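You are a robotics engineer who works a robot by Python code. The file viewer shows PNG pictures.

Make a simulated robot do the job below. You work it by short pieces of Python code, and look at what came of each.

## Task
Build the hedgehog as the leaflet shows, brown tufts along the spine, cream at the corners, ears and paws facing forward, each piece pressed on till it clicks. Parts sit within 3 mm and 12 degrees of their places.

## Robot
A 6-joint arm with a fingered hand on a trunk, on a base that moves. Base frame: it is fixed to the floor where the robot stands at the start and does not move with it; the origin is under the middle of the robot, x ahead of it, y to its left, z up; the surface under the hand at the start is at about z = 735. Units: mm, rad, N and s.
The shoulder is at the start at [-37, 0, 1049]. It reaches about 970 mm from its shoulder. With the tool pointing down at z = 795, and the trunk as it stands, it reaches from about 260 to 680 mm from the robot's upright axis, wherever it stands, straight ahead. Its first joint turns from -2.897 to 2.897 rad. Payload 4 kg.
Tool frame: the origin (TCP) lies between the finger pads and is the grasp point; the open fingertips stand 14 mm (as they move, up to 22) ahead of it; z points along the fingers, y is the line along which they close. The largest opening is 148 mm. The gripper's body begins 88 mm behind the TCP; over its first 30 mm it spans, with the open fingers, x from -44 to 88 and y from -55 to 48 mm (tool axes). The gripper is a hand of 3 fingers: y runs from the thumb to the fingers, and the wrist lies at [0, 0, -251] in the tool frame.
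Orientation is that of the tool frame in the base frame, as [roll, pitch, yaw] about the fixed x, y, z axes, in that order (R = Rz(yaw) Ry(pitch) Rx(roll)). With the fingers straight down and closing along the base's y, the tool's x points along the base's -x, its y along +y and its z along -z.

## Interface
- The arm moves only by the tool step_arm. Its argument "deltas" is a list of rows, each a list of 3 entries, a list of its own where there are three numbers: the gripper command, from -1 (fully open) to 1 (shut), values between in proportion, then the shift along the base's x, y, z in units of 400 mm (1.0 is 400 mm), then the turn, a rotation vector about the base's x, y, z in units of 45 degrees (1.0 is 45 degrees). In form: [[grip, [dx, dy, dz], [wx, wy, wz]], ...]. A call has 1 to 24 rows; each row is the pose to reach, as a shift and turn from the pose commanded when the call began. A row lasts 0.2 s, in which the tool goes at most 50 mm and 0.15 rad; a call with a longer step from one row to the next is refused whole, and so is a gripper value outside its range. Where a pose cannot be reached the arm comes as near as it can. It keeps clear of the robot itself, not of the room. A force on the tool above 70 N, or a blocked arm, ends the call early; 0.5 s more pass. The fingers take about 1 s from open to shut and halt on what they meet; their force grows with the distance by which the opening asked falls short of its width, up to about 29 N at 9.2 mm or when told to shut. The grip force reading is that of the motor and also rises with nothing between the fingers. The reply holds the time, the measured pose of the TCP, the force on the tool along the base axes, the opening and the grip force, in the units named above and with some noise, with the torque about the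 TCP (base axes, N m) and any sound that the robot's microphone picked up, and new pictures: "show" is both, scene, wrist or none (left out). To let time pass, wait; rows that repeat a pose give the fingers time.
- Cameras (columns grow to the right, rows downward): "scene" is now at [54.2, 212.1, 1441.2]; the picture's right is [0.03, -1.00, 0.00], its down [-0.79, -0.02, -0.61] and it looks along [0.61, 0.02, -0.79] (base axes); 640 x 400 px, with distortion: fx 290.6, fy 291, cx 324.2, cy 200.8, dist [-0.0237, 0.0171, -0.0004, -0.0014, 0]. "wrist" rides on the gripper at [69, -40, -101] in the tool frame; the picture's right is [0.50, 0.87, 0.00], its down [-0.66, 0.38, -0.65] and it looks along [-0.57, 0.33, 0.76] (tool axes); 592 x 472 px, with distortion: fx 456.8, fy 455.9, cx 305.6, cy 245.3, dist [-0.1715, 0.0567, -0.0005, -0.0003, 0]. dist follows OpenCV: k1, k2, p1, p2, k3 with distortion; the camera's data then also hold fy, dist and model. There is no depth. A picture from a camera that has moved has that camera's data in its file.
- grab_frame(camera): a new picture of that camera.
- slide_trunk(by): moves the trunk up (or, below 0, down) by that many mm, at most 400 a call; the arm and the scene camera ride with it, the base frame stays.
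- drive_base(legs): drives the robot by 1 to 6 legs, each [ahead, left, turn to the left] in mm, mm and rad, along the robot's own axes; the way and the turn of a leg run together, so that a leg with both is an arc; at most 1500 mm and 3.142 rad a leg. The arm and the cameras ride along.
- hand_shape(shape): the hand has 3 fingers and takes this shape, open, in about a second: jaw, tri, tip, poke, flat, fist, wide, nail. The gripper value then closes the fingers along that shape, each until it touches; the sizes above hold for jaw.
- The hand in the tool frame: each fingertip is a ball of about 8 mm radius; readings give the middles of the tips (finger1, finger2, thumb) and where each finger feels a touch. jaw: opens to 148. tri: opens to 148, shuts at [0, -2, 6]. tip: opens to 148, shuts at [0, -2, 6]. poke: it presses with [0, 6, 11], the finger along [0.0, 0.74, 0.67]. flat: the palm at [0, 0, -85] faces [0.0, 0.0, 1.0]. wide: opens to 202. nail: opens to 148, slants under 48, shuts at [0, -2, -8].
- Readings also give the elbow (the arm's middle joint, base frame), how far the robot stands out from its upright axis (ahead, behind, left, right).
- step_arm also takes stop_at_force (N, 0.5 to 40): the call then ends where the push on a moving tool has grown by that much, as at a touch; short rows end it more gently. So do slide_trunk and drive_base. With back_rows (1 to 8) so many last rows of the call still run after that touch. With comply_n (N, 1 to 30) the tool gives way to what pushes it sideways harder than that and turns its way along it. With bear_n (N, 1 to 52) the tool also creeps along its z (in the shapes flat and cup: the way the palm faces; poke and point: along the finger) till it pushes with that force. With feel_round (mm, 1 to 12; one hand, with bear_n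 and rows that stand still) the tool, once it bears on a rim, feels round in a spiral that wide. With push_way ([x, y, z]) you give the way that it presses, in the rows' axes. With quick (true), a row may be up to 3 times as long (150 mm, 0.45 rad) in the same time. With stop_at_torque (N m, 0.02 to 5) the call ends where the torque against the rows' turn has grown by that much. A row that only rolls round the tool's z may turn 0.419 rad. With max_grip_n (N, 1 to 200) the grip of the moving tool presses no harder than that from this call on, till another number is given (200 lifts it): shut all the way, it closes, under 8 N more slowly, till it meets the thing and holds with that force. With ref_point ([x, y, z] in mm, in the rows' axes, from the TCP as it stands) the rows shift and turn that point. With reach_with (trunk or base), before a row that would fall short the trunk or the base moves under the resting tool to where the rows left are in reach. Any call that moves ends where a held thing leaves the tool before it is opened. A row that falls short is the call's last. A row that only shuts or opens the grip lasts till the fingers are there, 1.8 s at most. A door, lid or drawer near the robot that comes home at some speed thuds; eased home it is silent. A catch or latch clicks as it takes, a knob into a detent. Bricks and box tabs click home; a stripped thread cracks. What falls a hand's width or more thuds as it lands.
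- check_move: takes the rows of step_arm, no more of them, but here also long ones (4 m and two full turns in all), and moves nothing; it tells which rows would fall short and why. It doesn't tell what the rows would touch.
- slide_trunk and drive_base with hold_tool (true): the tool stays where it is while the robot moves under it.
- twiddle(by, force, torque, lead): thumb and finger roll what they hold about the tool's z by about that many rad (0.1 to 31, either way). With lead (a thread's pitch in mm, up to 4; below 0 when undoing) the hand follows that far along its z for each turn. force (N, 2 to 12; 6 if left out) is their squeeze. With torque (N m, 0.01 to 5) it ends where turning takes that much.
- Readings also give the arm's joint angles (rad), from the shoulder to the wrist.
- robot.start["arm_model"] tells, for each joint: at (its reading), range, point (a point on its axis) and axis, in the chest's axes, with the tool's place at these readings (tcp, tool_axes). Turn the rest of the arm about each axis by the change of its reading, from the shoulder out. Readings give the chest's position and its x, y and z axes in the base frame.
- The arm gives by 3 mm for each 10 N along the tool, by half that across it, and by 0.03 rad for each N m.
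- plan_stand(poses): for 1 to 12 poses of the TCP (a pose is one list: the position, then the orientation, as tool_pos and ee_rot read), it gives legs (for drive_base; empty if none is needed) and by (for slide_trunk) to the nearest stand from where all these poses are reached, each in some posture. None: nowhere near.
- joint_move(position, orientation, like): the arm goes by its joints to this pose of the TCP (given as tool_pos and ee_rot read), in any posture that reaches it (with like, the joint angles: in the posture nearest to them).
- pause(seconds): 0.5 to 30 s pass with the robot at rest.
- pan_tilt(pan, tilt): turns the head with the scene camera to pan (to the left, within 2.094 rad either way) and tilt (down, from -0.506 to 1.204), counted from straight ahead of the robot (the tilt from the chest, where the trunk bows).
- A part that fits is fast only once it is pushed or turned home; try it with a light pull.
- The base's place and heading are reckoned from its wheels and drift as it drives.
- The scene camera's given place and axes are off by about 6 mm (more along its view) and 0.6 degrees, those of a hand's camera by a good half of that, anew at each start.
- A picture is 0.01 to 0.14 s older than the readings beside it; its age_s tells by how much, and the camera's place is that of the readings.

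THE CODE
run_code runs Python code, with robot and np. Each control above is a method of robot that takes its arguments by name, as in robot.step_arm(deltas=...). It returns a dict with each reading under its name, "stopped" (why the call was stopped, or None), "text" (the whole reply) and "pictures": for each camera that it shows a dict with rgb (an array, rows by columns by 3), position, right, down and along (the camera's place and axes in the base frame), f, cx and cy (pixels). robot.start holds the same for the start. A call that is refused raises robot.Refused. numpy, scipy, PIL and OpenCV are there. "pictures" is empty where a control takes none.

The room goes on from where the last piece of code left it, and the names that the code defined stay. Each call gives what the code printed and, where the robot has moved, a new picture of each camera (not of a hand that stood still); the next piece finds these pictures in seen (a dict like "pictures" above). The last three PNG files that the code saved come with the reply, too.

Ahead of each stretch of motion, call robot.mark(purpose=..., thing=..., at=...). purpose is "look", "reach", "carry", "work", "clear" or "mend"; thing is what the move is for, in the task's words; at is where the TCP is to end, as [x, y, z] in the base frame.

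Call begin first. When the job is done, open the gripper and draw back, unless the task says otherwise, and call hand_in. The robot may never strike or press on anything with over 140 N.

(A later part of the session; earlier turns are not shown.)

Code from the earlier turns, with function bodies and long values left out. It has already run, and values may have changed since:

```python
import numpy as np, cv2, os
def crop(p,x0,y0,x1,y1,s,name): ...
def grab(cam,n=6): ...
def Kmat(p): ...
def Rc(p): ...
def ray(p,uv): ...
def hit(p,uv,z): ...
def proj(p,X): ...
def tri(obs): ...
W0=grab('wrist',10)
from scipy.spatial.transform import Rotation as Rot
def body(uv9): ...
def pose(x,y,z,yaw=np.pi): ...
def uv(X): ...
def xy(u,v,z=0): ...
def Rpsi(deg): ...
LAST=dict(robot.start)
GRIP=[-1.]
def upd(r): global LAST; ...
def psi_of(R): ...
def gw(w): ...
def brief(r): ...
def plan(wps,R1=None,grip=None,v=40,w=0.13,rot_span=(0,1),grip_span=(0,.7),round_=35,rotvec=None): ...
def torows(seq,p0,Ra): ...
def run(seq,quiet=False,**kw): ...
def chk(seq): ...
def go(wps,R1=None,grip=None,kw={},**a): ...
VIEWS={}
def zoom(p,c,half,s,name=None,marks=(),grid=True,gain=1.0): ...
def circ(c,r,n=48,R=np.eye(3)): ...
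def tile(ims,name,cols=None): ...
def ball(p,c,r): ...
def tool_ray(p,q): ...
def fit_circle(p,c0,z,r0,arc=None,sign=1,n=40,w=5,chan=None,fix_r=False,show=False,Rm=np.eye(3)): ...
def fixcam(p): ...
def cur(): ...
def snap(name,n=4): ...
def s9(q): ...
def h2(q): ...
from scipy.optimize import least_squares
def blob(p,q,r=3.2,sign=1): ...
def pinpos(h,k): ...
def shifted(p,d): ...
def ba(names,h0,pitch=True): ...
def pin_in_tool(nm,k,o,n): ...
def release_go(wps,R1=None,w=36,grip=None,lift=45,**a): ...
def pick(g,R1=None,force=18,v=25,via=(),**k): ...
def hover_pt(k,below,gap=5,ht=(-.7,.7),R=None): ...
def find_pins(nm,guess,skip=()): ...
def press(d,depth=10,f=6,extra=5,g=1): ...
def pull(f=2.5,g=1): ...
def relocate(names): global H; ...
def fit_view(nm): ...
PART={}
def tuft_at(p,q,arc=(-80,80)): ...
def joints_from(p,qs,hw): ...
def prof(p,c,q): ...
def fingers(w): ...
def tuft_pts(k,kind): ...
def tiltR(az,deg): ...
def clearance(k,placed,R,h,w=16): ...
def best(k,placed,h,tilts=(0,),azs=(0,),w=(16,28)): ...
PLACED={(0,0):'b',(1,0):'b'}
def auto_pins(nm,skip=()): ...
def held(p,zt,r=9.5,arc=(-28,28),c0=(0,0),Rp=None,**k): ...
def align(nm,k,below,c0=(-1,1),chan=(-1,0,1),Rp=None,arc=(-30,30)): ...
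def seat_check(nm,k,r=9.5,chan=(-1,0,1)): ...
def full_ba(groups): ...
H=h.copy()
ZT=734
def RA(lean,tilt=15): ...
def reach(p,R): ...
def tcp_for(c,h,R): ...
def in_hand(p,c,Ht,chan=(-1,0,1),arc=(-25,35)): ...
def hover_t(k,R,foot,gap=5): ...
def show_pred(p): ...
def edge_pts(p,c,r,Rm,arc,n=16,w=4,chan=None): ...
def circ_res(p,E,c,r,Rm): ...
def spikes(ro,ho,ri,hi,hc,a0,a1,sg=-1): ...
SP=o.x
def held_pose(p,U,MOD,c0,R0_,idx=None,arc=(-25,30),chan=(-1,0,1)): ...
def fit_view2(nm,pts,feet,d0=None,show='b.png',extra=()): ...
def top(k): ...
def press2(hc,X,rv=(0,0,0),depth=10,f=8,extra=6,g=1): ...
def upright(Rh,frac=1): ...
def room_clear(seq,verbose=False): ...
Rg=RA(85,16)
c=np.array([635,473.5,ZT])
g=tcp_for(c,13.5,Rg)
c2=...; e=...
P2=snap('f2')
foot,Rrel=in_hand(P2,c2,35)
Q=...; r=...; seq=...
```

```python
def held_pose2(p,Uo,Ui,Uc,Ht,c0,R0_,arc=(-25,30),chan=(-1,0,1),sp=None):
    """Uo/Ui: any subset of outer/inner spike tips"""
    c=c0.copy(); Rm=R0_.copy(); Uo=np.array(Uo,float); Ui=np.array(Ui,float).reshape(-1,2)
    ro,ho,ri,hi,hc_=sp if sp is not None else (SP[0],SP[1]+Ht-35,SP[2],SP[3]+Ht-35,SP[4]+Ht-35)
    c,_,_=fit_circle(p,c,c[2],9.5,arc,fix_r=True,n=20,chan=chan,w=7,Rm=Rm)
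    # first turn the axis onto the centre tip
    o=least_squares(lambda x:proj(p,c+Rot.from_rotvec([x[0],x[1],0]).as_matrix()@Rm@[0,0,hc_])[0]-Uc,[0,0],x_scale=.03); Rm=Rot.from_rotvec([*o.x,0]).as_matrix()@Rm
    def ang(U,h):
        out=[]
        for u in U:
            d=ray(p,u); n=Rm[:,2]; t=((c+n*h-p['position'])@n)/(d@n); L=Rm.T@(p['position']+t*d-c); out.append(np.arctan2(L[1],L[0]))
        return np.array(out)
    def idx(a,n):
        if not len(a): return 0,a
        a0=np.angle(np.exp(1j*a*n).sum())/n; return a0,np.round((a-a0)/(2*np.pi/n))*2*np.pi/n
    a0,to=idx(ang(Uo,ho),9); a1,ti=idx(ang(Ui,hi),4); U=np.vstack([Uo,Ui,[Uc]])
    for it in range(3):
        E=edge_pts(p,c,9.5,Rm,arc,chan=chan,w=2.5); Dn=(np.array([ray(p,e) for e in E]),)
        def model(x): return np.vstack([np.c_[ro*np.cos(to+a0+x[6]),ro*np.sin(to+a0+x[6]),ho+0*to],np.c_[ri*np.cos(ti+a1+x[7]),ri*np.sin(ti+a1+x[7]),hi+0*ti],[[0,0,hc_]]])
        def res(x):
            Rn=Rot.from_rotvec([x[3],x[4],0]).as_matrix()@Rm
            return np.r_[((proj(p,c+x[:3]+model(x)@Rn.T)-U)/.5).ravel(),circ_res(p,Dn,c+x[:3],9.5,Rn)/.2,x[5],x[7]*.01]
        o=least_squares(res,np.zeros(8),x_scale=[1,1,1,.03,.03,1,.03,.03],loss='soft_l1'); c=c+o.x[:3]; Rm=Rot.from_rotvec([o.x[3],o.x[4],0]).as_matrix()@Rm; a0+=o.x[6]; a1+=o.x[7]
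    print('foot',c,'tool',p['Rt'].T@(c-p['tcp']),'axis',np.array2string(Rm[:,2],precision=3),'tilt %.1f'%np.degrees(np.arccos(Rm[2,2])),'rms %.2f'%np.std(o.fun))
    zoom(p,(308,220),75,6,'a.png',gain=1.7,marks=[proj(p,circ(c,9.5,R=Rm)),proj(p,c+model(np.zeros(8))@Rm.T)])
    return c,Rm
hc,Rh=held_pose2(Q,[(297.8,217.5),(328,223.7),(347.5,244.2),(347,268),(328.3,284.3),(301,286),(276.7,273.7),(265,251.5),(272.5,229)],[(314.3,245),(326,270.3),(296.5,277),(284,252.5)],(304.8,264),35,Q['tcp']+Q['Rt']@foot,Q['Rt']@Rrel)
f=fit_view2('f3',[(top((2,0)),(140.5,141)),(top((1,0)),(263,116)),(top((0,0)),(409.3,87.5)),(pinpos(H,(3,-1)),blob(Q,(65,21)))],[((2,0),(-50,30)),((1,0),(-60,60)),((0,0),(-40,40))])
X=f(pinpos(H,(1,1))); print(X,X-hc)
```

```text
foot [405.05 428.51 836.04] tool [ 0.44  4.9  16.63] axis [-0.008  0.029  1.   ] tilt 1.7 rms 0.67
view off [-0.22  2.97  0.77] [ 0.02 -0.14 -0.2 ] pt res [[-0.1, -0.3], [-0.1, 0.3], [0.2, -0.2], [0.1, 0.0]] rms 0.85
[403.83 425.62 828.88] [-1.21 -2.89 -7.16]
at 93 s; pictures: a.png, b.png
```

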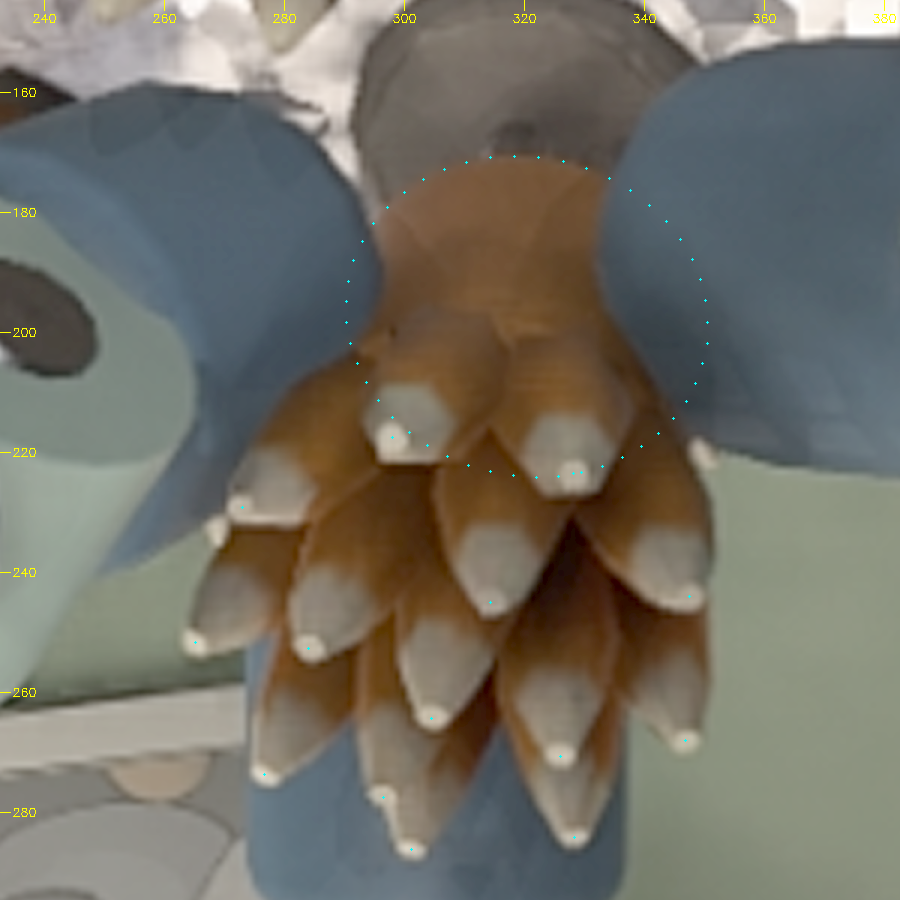

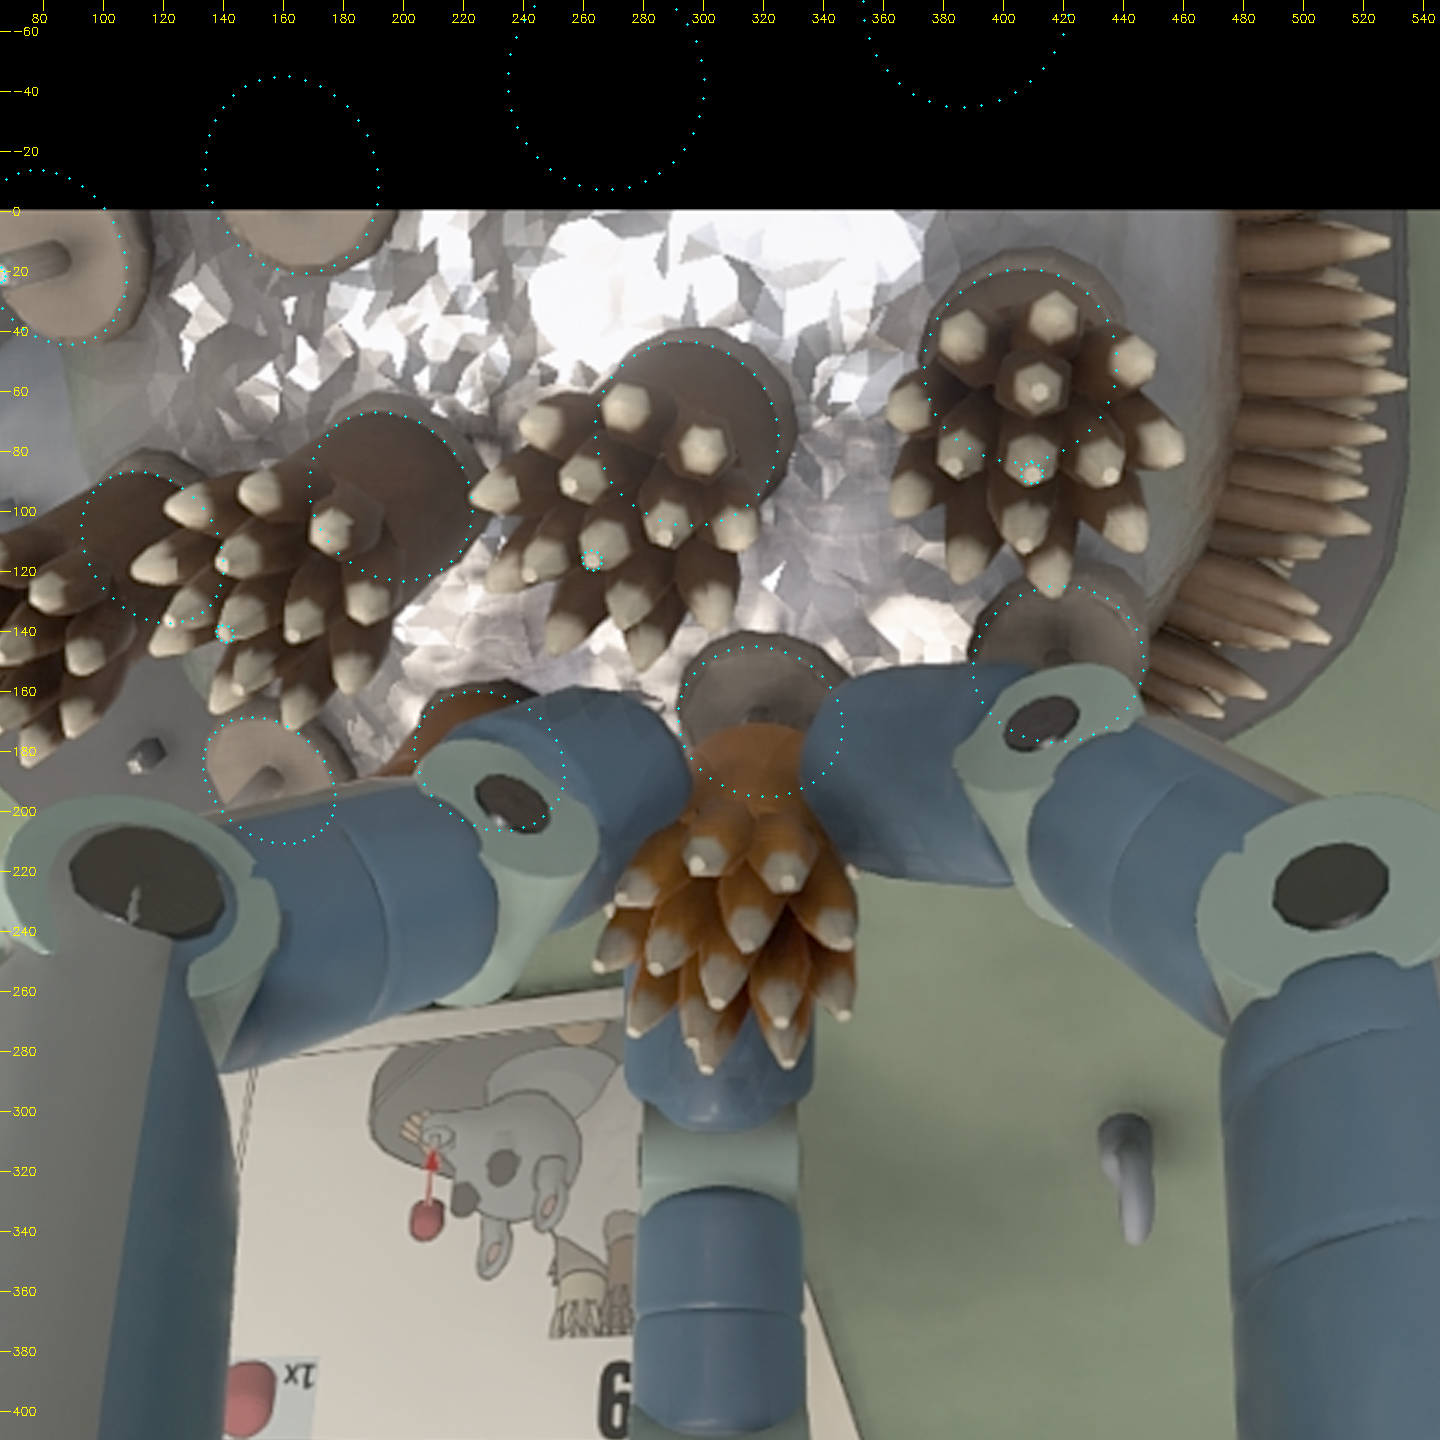

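```python
robot.mark(purpose='work',thing='rust tuft',at=list(X+[0,0,7]))
r=press2(hc,X)
if 'snap' in r['text']: pull(); PLACED[(1,1)]='r'
Q2=snap('f4')
p=VIEWS['e2']; 
for z in (734,): print(fit_circle(p,hit(p,(240,24),z),z,9.5,(-10,60),fix_r=True,chan=(-1,1,1),w=8), hit(p,(176,64),769))
zoom(p,(205,45),70,6,'a.png',gain=1.3,marks=[proj(p,circ(PART['or2'],9.5)),proj(p,circ(PART['or2']+[0,0,35],.5,8))])
```

```text
95.8 | [403.1, 425.0, 838.0] | wrist_for [-0.4, -0.4, 2.7] | moment [0.05, 0.03, 0.0] | gripper_w 17.8 | finger_fo 17.8 | fingertip [[15.2, 8.9, 4.3], [-10.4, 7.6, 3.7], [0.3, -11.8, 3.9]] | joint ang [-0.307, 0.405, 0.0, 1.937, -0.187, 0.813, -0.318] | psi -33.0 z [-0.109 -0.161 -0.981]
   >> stopped in row 10: the force on the tool changed by as much as was asked; the commanded pose now lies on the row's line, as far along as the tool got ['touch: [[9.8, 7.1, 4.5], [-7.1, 5.6, 4.7], [0.9, -6.9, 4.1]]', "joints allow a turn about the tool's z of: [3.316, -2.618]", 'heard: snap', 'stops so far: 1', "stopped in row 10: the force on the tool changed by as much as was asked; the commanded pose now lies on the row's line, as far along as the tool got"]
foot minus pin top [-0.3   0.98 -8.14]
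pull: stopped in row 1: the force on the tool changed by as much a rose 0.2 [-0.3, 0.9, 0.8] []
(array([217.09, 571.24, 734.  ]), 9.5, np.float64(1.054865483941491)) [222.27 571.14 769.  ]
at 97 s; pictures: scene, wrist, a.png
```

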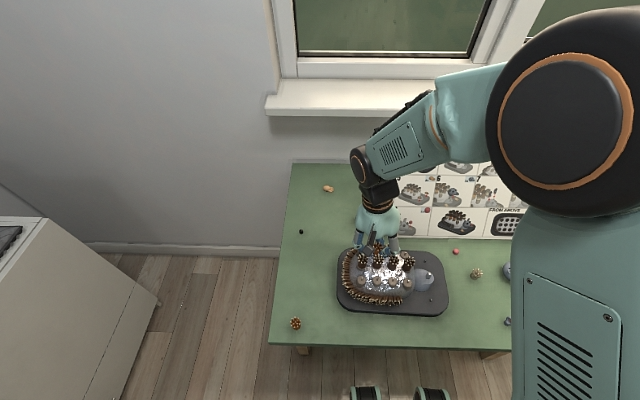

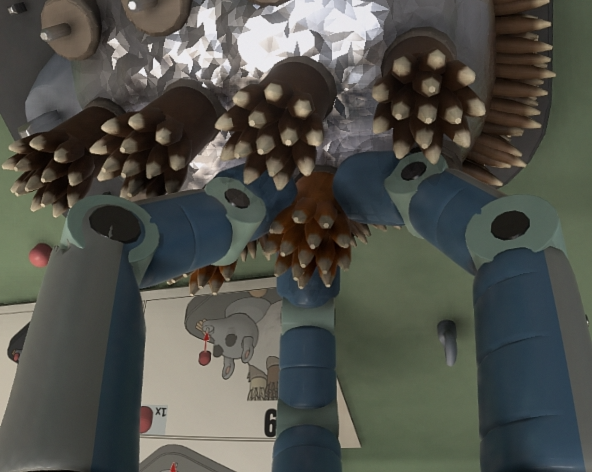

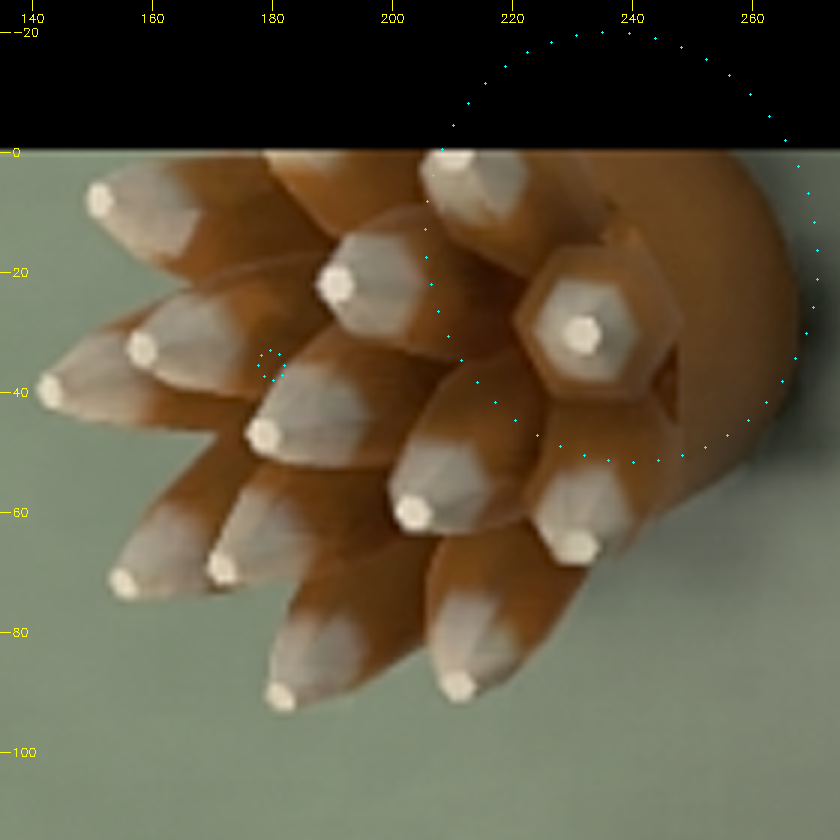

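```python
def pull(f=2.5,g=1):
    z0=LAST['tool_pos'][2]; f=f+max(0,LAST['wrist_force'][2])
    r=upd(robot.step_arm(deltas=[[g,[0,0,z/400],[0,0,0]] for z in (1.2,2.4,3.6,4.8)],stop_at_force=f)); print('pull:',r['stopped'] and r['stopped'][:60],'rose',round(r['tool_pos'][2]-z0,1),r['wrist_force'],[l for l in r['text'].split('\n') if 'heard' in l or 'lean' in l]); return r
c=hit(VIEWS['e2'],(178.5,47),769); c[2]=ZT; print(c)
def approach_tuft(nm,c,Rg,via,thing,Ht=35,h=13.3,hov=50,w=28,first=True,**a):
    g=tcp_for(c,h,Rg); wps=[np.array(v,float) if len(v)==3 else np.array([g[0],g[1],v[0]]) for v in via]+[g+[0,0,hov]]
    a.setdefault('round_',50)
    if first: a.setdefault('rot_span',(.22,.92)); seq=release_go(wps,Rg,w=w,grip=gw(36),lift=34,**a)
    else: seq=plan(wps,Rg,gw(36),v=45,**a)
    if room_clear(seq)<20: GRIP[0]=1; raise RuntimeError('too near')
    robot.mark(purpose='reach',thing=thing,at=list(g)); r=run(seq)
    P=snap(nm); q=proj(P,c)[0]; c2,_,e=fit_circle(P,c,ZT,9.5,(-70,60),fix_r=True,w=8); c2,e=tuft_at(P,proj(P,c2)[0],(-70,60)); print(c,c2,e)
    zoom(P,q+[0,20],60,7,'a.png',gain=1.3,marks=[proj(P,circ(c2,9.5)),proj(P,circ(c2+[0,0,Ht],.5,8))]); return c2
Rg=RA(105,14); c2=approach_tuft('g1',c,Rg,[(895,)],'rust tuft')
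```

```text
[218.68 572.26 734.  ]
{}
100.0 | [218.5, 573.1, 801.4] | wrist_for [-0.1, -0.2, 0.7] | moment [0.02, -0.02, -0.01] | gripper_w 35.7 | finger_fo 0.0 | fingertip [[22.0, 12.7, 6.2], [-21.9, 12.6, 5.7], [-0.2, -26.3, 5.8]] | joint ang [-0.932, 0.504, 0.0, 2.046, -0.447, 0.731, -0.295] | psi 15.0 z [ 0.062 -0.233 -0.97 ]
   >> None ["joints allow a turn about the tool's z of: [3.316, -2.618]", 'stops so far: 1']
[218.68 572.26 734.  ] [218.19 572.44 734.  ] 0.10014181128923375
at 100 s; pictures: scene, wrist, a.png
```

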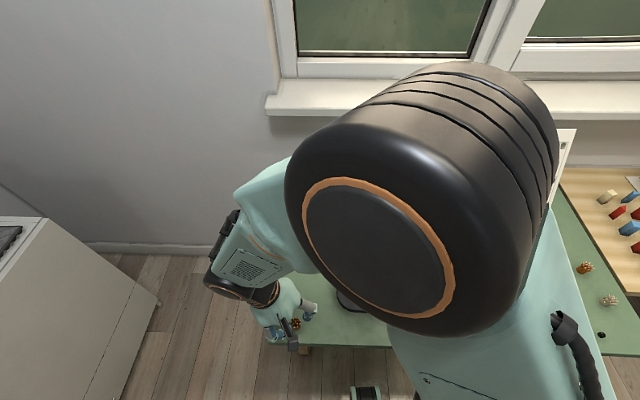

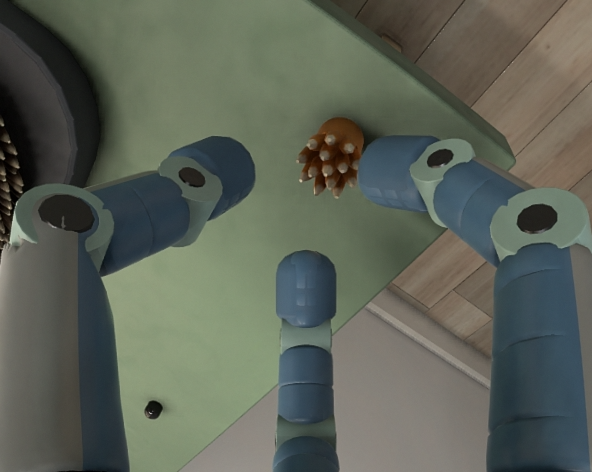

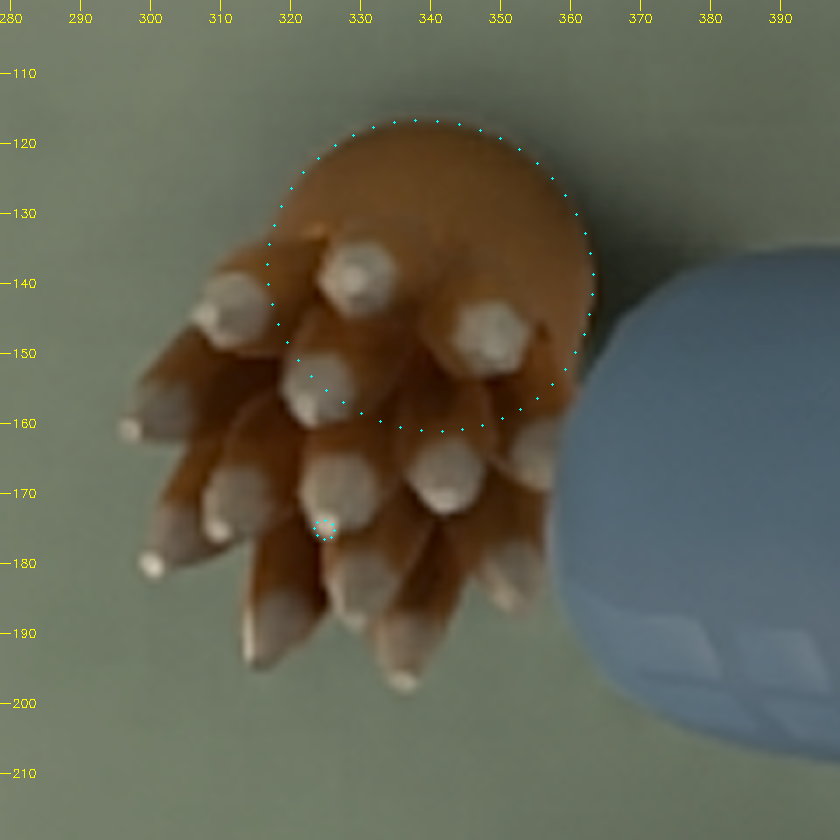

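```python
r=pick(tcp_for(c2,13.3,Rg),Rg)
P2=snap('g2'); foot,Rrel=in_hand(P2,c2,35)
if r['gripper_width']>11.5 and len(r.get('touch',[]))==3 and 'leant' not in r['text']:
    Rp=RA(141,10); t=hover_t((2,-1),Rp,foot,5.5)+[-1.5,.8,0]; p0,_=cur()
    robot.mark(purpose='carry',thing='rust tuft',at=list(t-[0,0,15]))
    r=go([[p0[0],p0[1],850],[280,480,903],[t[0],t[1],903],t],Rp,None,v=42,round_=40,rot_span=(.2,.8))
    Q=snap('g3'); show_pred(Q); zoom(Q,(308,220),75,7,'a.png',gain=1.7)
```

```text
102.2 | [218.2, 573.8, 756.0] | wrist_for [-0.3, -0.4, 0.6] | moment [-0.02, 0.0, 0.04] | gripper_w 15.9 | finger_fo 16.2 | fingertip [[13.7, 8.5, 4.6], [-13.3, 7.4, 5.0], [-0.2, -13.6, 4.9]] | joint ang [-0.918, 0.611, 0.0, 2.039, -0.508, 0.639, -0.23] | psi 14.9 z [ 0.064 -0.232 -0.971]
   >> None ['mean force: [-0.11, -0.06, 0.17]', 'touch: [[9.6, 6.4, 6.5], [-7.9, 5.0, 6.6], [-0.7, -9.3, 3.7]]', "joints allow a turn about the tool's z of: [3.142, -2.793]", 'stops so far: 1']
foot [219.46 573.06 734.  ] was [218.19 572.44 734.  ] e 0.52 tip px [287.7  253.91] in tool [-1.45  3.8  21.09]
104.8 | [340.0, 383.5, 857.5] | wrist_for [0.0, 0.1, -0.1] | moment [0.02, 0.02, 0.04] | gripper_w 16.1 | finger_fo 18.0 | fingertip [[14.1, 7.3, 5.0], [-13.3, 7.4, 5.0], [0.0, -13.2, 5.3]] | joint ang [-0.363, 0.127, 0.0, 2.375, -0.534, 0.471, -1.4] | psi 51.1 z [ 0.137 -0.11  -0.984]
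   >> None ['touch: [[9.2, 5.2, 6.0], [-7.8, 4.5, 4.5], [-0.5, -8.2, 4.5]]', "joints allow a turn about the tool's z of: [4.363, -1.571]", 'stops so far: 1']
at 105 s; pictures: scene, wrist, b.png, a.png
```

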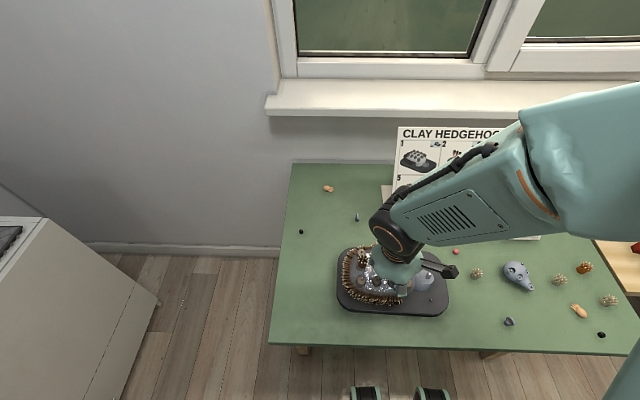

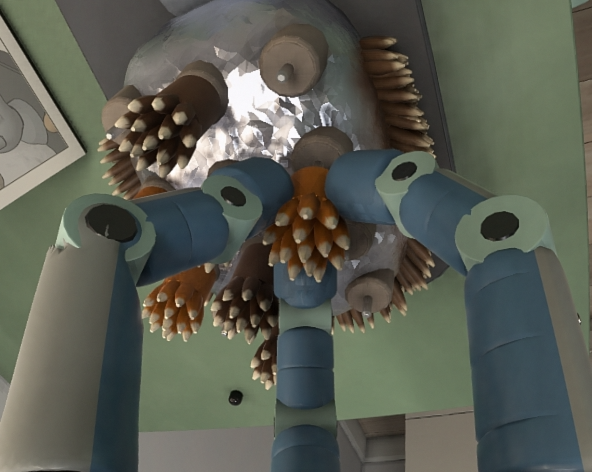

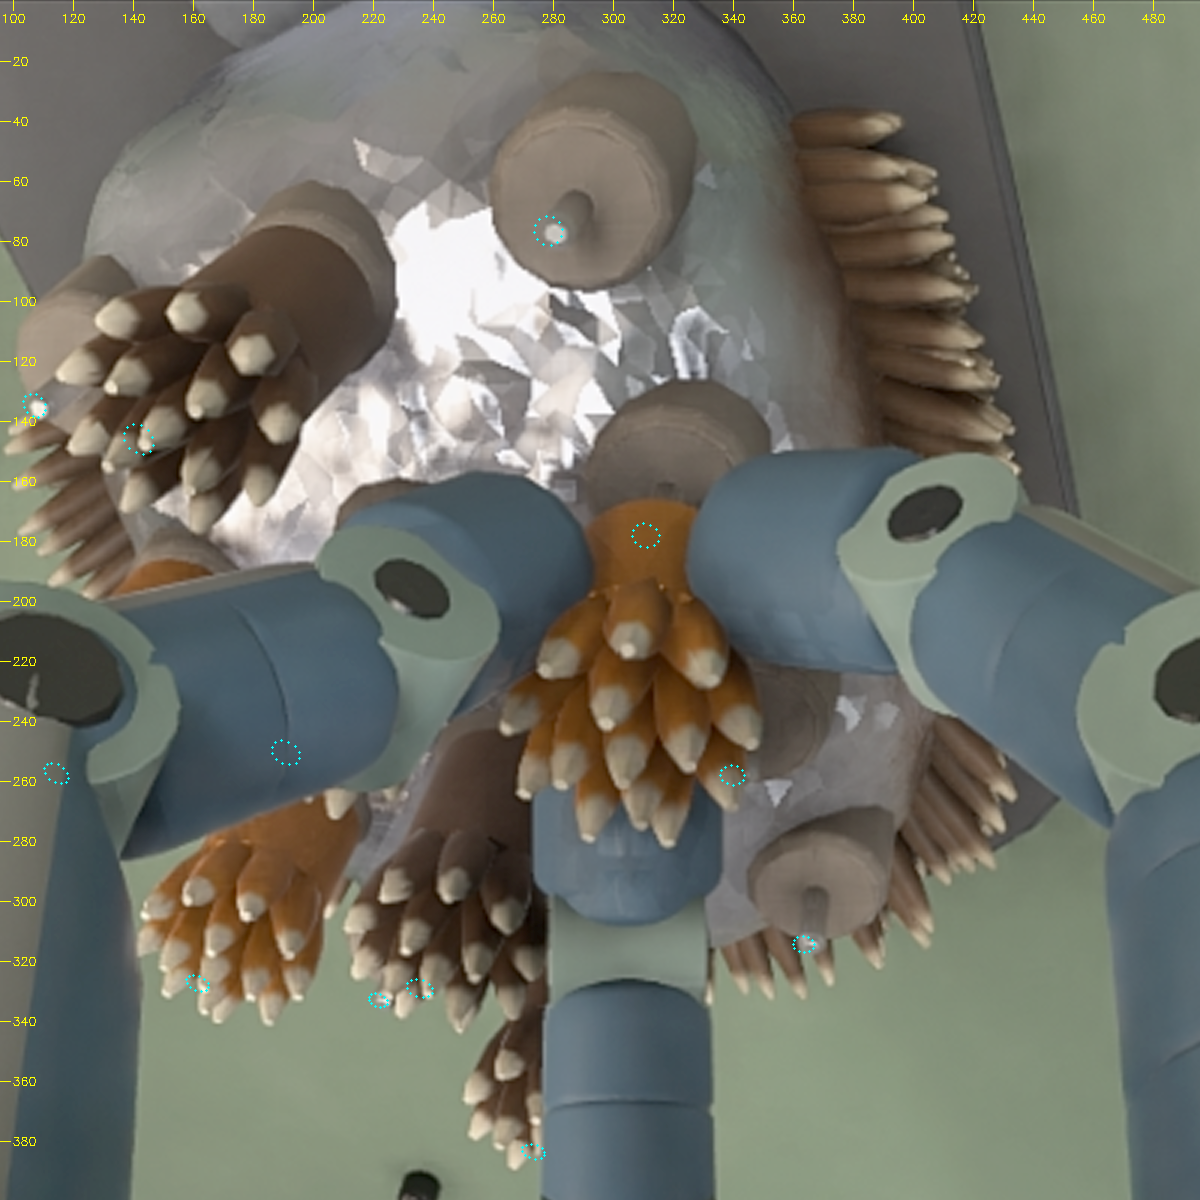

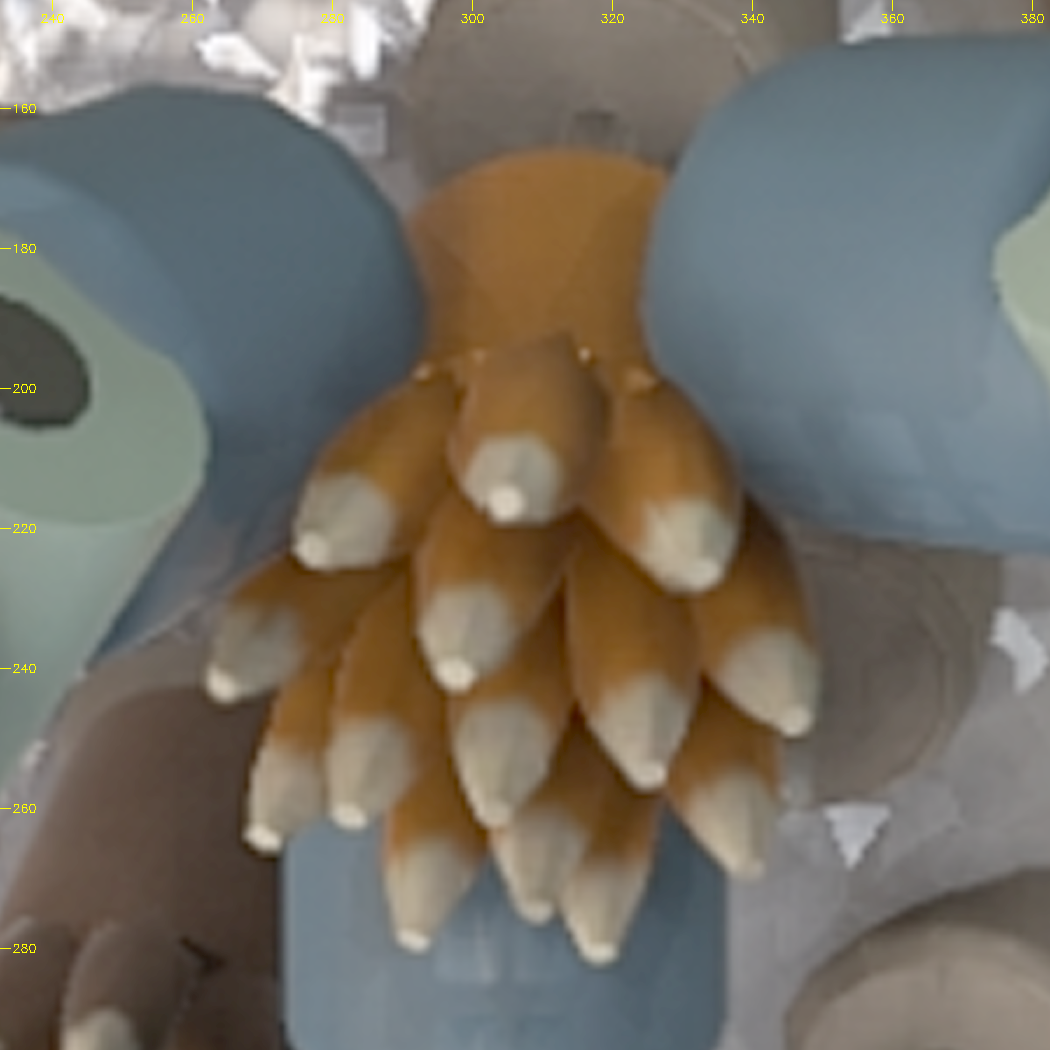

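```python
hc,Rh=held_pose2(Q,[(305,216),(333,226.3),(346,247.3),(339.5,268),(318,280.5),(291.7,278.7),(270,264),(264.3,242.3),(277.3,223)],[(297.7,240.7),(325.3,255),(309.3,274.5),(282.3,261)],(303.3,260.7),35,Q['tcp']+Q['Rt']@foot,Q['Rt']@Rrel)
f=fit_view2('g3',[(pinpos(H,(3,-1)),blob(Q,(280.3,77.3))),(pinpos(H,(3,1)),blob(Q,(108.5,136),2.6)),(pinpos(H,(0,-1)),(365.2,314.5)),(top((3,0)),(143.7,147.3)),(top((1,0)),(236.5,330))],[((3,0),(-50,40))])
X=f(pinpos(H,(2,-1))); print(X,X-hc)
def ok_press(k,kind,thing,hc,X,Rh,frac=.6):
    d=X-hc; assert np.linalg.norm(d[:2])<5 and -10<d[2]<-2.5, d
    robot.mark(purpose='work',thing=thing,at=list(X+[0,0,8]))
    r=press2(hc,X,upright(Rh,frac) if Rh[2,2]<np.cos(np.radians(2.5)) else (0,0,0))
    if 'snap' in r['text']: pull(); PLACED[k]=kind
    return r
if np.abs(f.d[:3]).max()<4: ok_press((2,-1),'r','rust tuft',hc,X,Rh)
```

```text
foot [341.03 384.42 836.91] tool [-0.94  3.6  20.6 ] axis [-0.053  0.034  0.998] tilt 3.6 rms 0.36
view off [ 0.63 -0.38 -0.17] [ 0.11 -0.05 -0.01] pt res [[-0.2, 0.0], [0.2, -0.4], [-0.1, 0.5], [0.2, -0.0], [1.0, 0.0]] rms 0.83
[342.31 383.16 829.81] [ 1.28 -1.25 -7.1 ]
107.2 | [341.4, 381.7, 842.3] | wrist_for [-1.2, -0.5, 1.8] | moment [0.0, 0.03, 0.0] | gripper_w 17.4 | finger_fo 18.1 | fingertip [[14.1, 7.3, 5.0], [-13.3, 7.4, 5.0], [0.0, -13.2, 5.3]] | joint ang [-0.33, 0.171, 0.0, 2.37, -0.489, 0.428, -1.466] | psi 51.1 z [ 0.111 -0.092 -0.99 ]
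   >> stopped in row 9: the force on the tool changed by as much as was asked; the commanded pose now lies on the row's line, as far along as the tool got ['touch: [[9.1, 5.2, 5.3], [-8.1, 5.5, 5.1], [0.7, -8.8, 4.1]]', "joints allow a turn about the tool's z of: [4.363, -1.571]", 'heard: snap', 'stops so far: 1', "stopped in row 9: the force on the tool changed by as much as was asked; the commanded pose now lies on the row's line, as far along as the tool got"]
foot minus pin top [-0.81 -0.39 -8.42]
pull: stopped in row 4: the force on the tool changed by as much a rose 0.2 [0.0, -1.1, -1.1] []
at 108 s; pictures: scene, wrist, a.png, b.png
```

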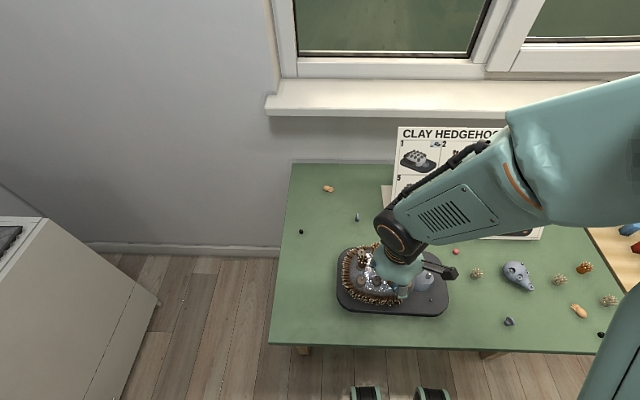

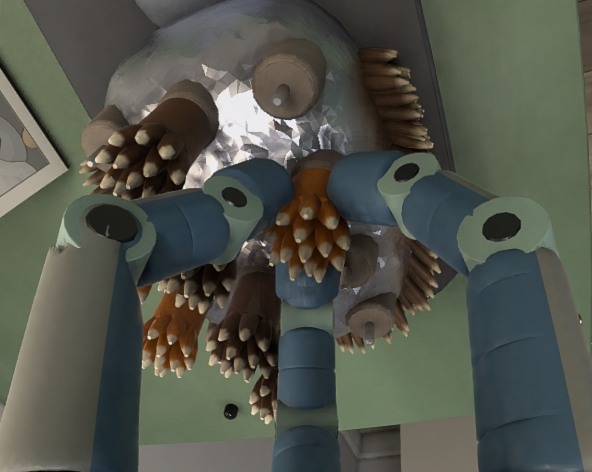

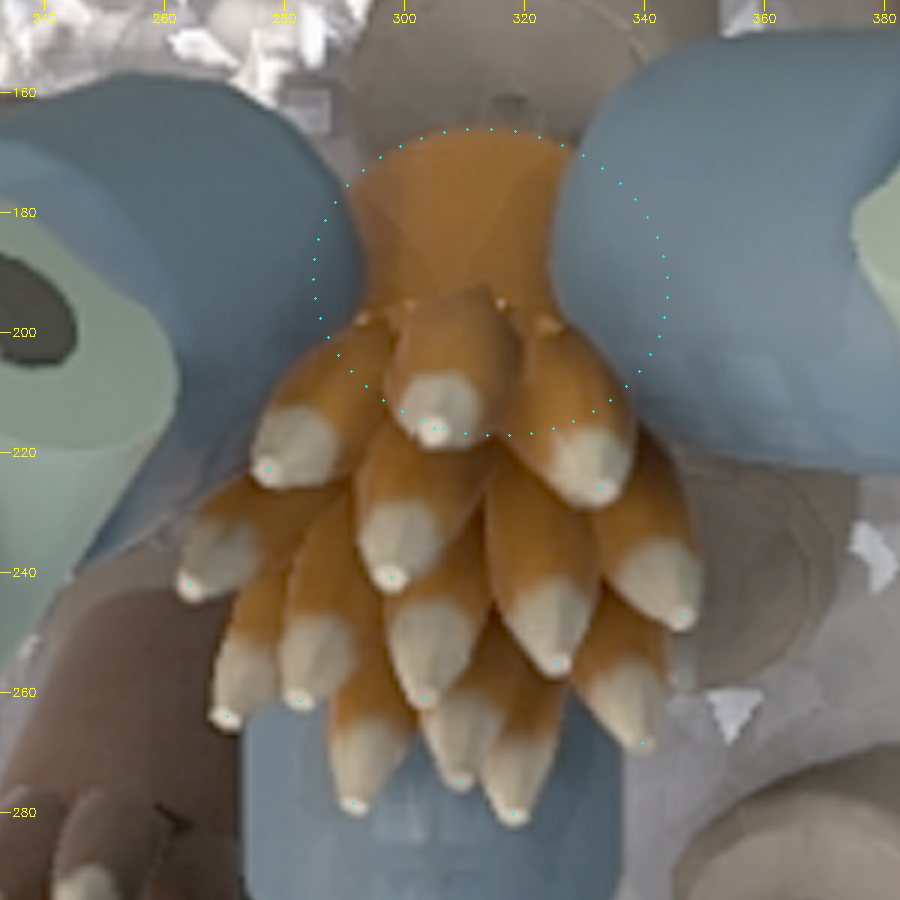

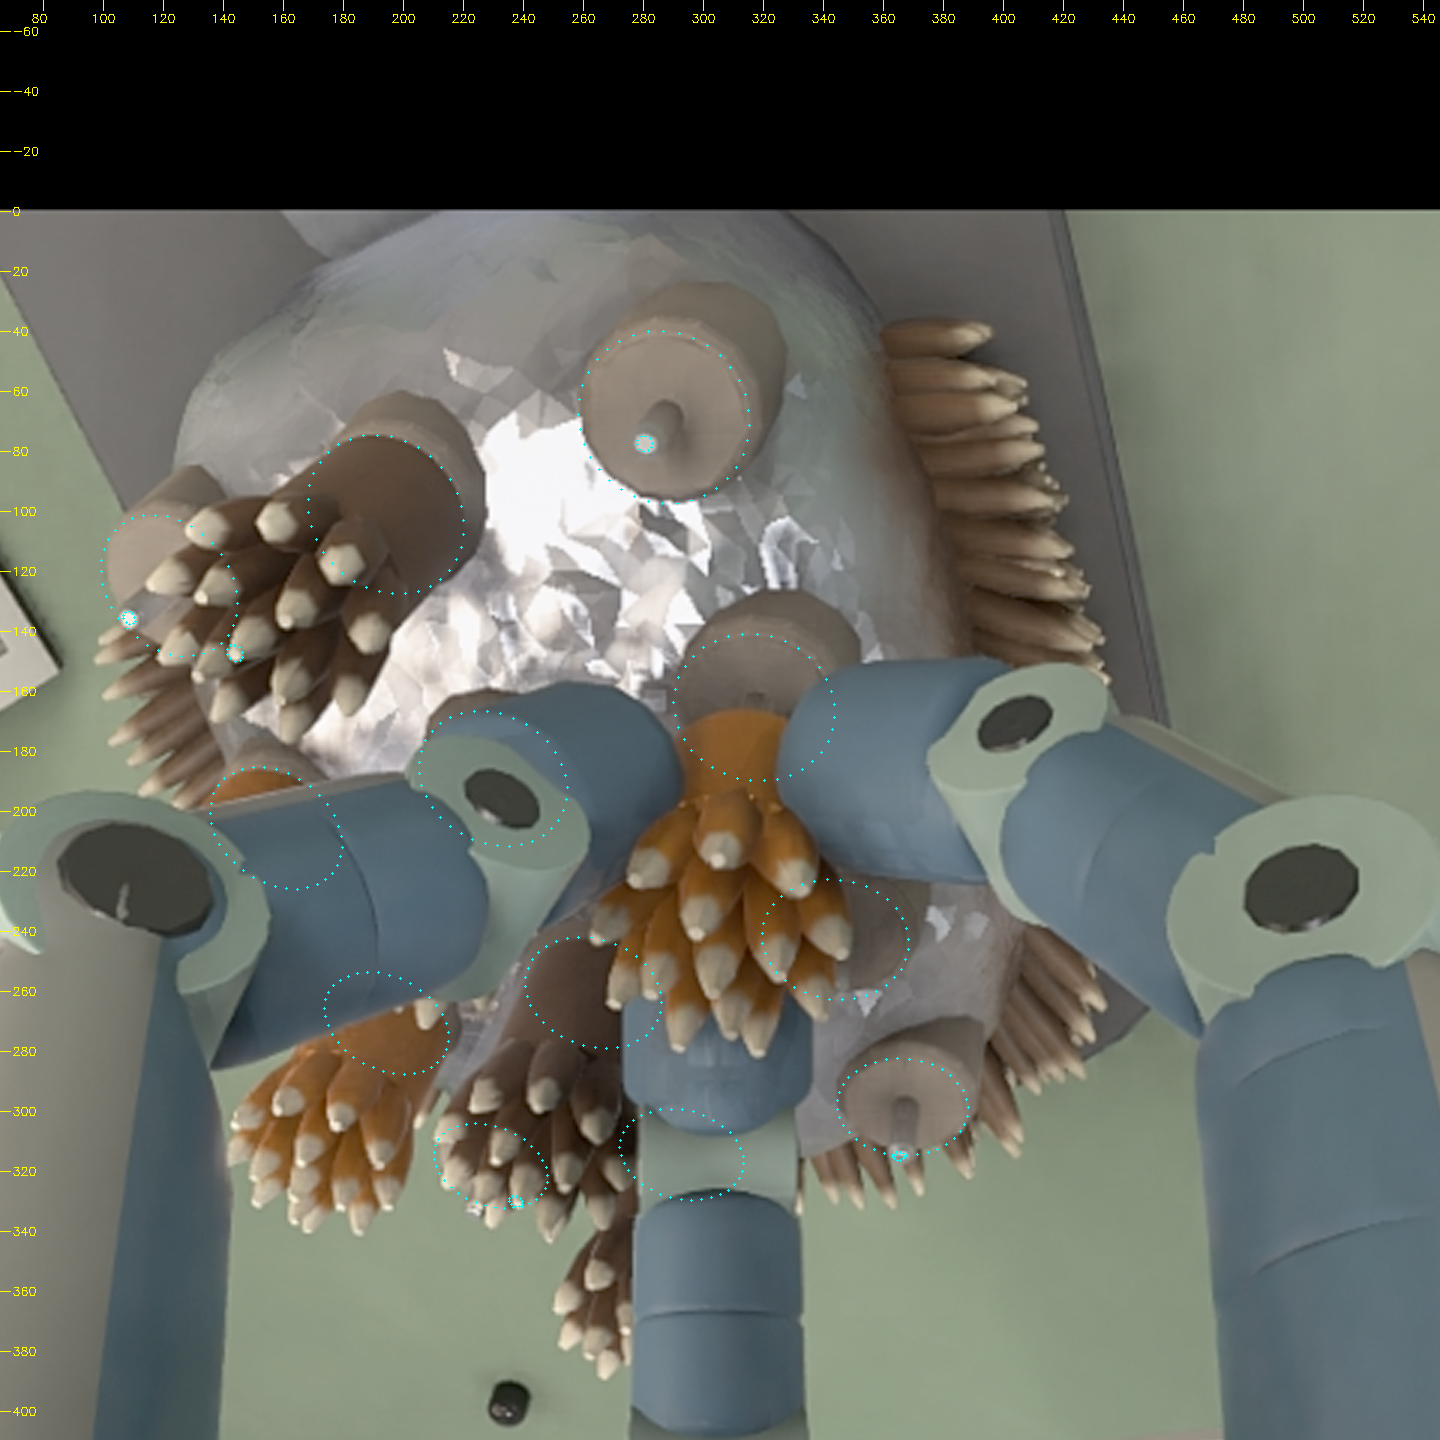

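```python
pl=dict(PLACED); pl[(1,-1)]='r'
def RB(lean,tilt,finger): return tiltR(lean,tilt)@Rpsi(lean+180-{'t':270,'f1':150,'f2':30}[finger])
for k,l0 in(((3,1),-35),((3,-1),235)):
    for fg in('t','f1','f2'):
        print(k,fg,[(h,t,max((round(float(min(clearance(k,pl,RB(l,t,fg),h,w) for w in(16,26))),1),l) for l in range(l0-9,l0+10,3))) for h in(13,17) for t in(8,14)])
c,e=tuft_at(W0,(249,121),(-70,70)); c[2]=ZT; print(c,e)
for k,q in(('cr2',(328,114)),('cr3',(255,44)),('cr1',(485,172))): PART[k]=tuft_at(W0,q,(-60,60))[0]; print(k,PART[k])
Rg=RA(110,14); c2=approach_tuft('h1',c,Rg,[(440,130,900),(875,)],'rust tuft')
```

```text
(3, 1) t [(13, 8, (-2.6, -44)), (13, 14, (1.0, -38)), (17, 8, (-0.9, -26)), (17, 14, (2.4, -32))]
(3, 1) f1 [(13, 8, (-6.2, -44)), (13, 14, (-3.8, -44)), (17, 8, (-5.9, -44)), (17, 14, (-3.3, -44))]
(3, 1) f2 [(13, 8, (-6.2, -44)), (13, 14, (-3.8, -44)), (17, 8, (-5.9, -44)), (17, 14, (-3.3, -44))]
(3, -1) t [(13, 8, (-2.6, 226)), (13, 14, (1.2, 241)), (17, 8, (-0.9, 244)), (17, 14, (2.4, 238))]
(3, -1) f1 [(13, 8, (-6.2, 226)), (13, 14, (-3.8, 226)), (17, 8, (-5.9, 226)), (17, 14, (-3.3, 226))]
(3, -1) f2 [(13, 8, (-6.2, 226)), (13, 14, (-3.8, 226)), (17, 8, (-5.9, 226)), (17, 14, (-3.3, 226))]
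[526.24 -96.65 734.  ] 0.0028447418467129624
cr2 [477.14 -28.26 734.  ]
cr3 [ 449.6  -127.01  734.  ]
cr1 [444.64 169.42 734.  ]
{}
113.2 | [526.6, -94.4, 803.7] | wrist_for [-0.1, 0.6, -0.4] | moment [0.02, 0.01, 0.0] | gripper_w 34.0 | finger_fo 0.0 | fingertip [[22.2, 12.6, 5.6], [-22.1, 13.4, 6.5], [0.2, -26.2, 6.8]] | joint ang [0.742, 0.672, 0.0, 1.613, -0.077, 0.548, -2.353] | psi 19.9 z [ 0.076 -0.225 -0.971]
   >> None ["joints allow a turn about the tool's z of: [5.236, -0.524]", 'stops so far: 1']
[526.24 -96.65 734.  ] [528.37 -94.87 734.  ] 0.08325281289813358
at 113 s; pictures: scene, wrist, a.png
```

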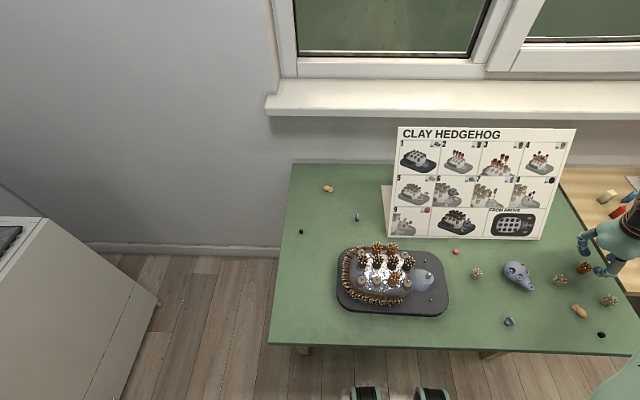

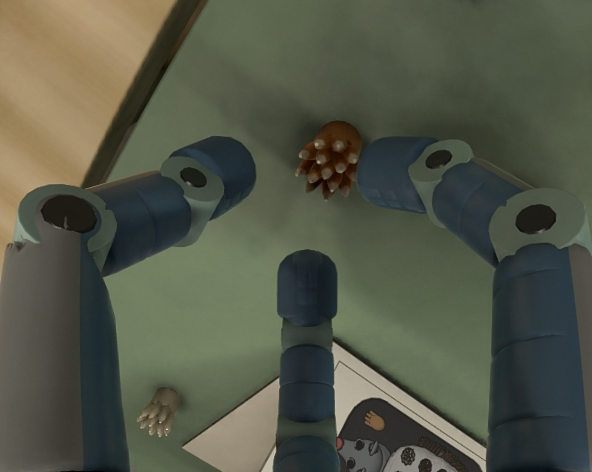

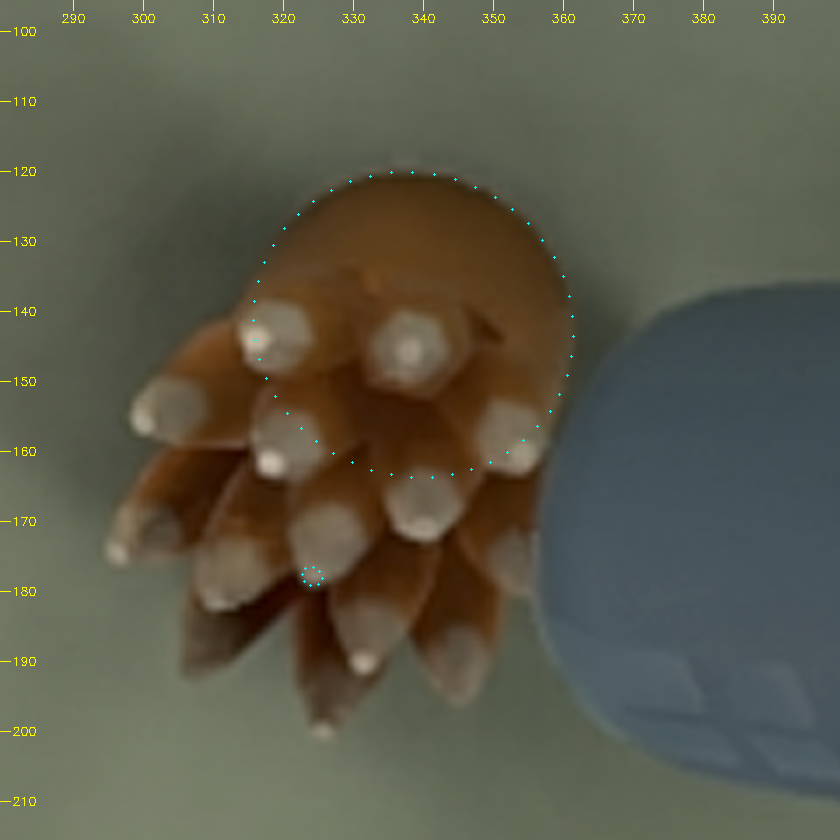

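```python
P=VIEWS['h1']; PART['cr4']=tuft_at(P,(167,398),(-60,60))[0]; print(uv(PART['cr4']),uv(hit(P,(335,338),736)),uv(hit(P,(182,445),736)))
r=pick(tcp_for(c2,15,Rg),Rg)
P2=snap('h2'); foot,Rrel=in_hand(P2,c2,35)
if r['gripper_width']>11.5 and len(r.get('touch',[]))==3 and 'leant' not in r['text']:
    Rp=RA(145,10); t=hover_t((1,-1),Rp,foot,5.5); p0,_=cur()
    seq=plan([[p0[0],p0[1],850],[400,200,903],[t[0],t[1],903],t],Rp,None,v=45,round_=40,rot_span=(.3,.85))
    room_clear(seq); chk(seq)
    robot.mark(purpose='carry',thing='rust tuft',at=list(t-[0,0,15]))
    r=run(seq)
    Q=snap('h3'); show_pred(Q); zoom(Q,(308,220),75,7,'a.png',gain=1.7)
```

```text
[ 415.33 -307.    734.  ] [ 278.34 -268.87  736.  ] [ 464.5 -270.5  736. ]
115.2 | [526.1, -95.4, 757.6] | wrist_for [0.2, -0.2, 1.2] | moment [0.01, -0.01, -0.01] | gripper_w 14.7 | finger_fo 18.3 | fingertip [[13.2, 8.1, 5.3], [-12.5, 6.6, 6.0], [0.1, -11.5, 5.0]] | joint ang [0.73, 0.752, 0.0, 1.621, -0.103, 0.449, -2.313] | psi 20.0 z [ 0.086 -0.229 -0.97 ]
   >> None ['mean force: [0.23, -0.22, -0.07]', 'touch: [[9.8, 6.1, 5.1], [-8.0, 5.2, 6.1], [0.3, -7.6, 3.9]]', "joints allow a turn about the tool's z of: [5.236, -0.698]", 'stops so far: 1']
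foot [528.22 -95.16 734.  ] was [528.37 -94.87 734.  ] e 0.16 tip px [292.09 249.48] in tool [-1.07  5.07 23.06]
{'fingers-leaf': 72}
18 rows; every row is in reach
119.2 | [336.2, 417.3, 854.5] | wrist_for [-0.2, 0.0, 0.2] | moment [-0.01, -0.02, -0.02] | gripper_w 13.9 | finger_fo 12.8 | fingertip [[13.2, 8.1, 5.3], [-12.5, 6.6, 6.0], [0.2, -13.5, 5.6]] | joint ang [-0.445, 0.166, 0.0, 2.33, -0.529, 0.497, -1.395] | psi 54.9 z [ 0.138 -0.103 -0.985]
   >> None ['touch: [[9.2, 5.9, 6.7], [-7.3, 4.8, 5.7], [0.1, -7.8, 6.0]]', "joints allow a turn about the tool's z of: [4.363, -1.571]", 'stops so far: 1']
at 119 s; pictures: scene, wrist, b.png, a.png
```

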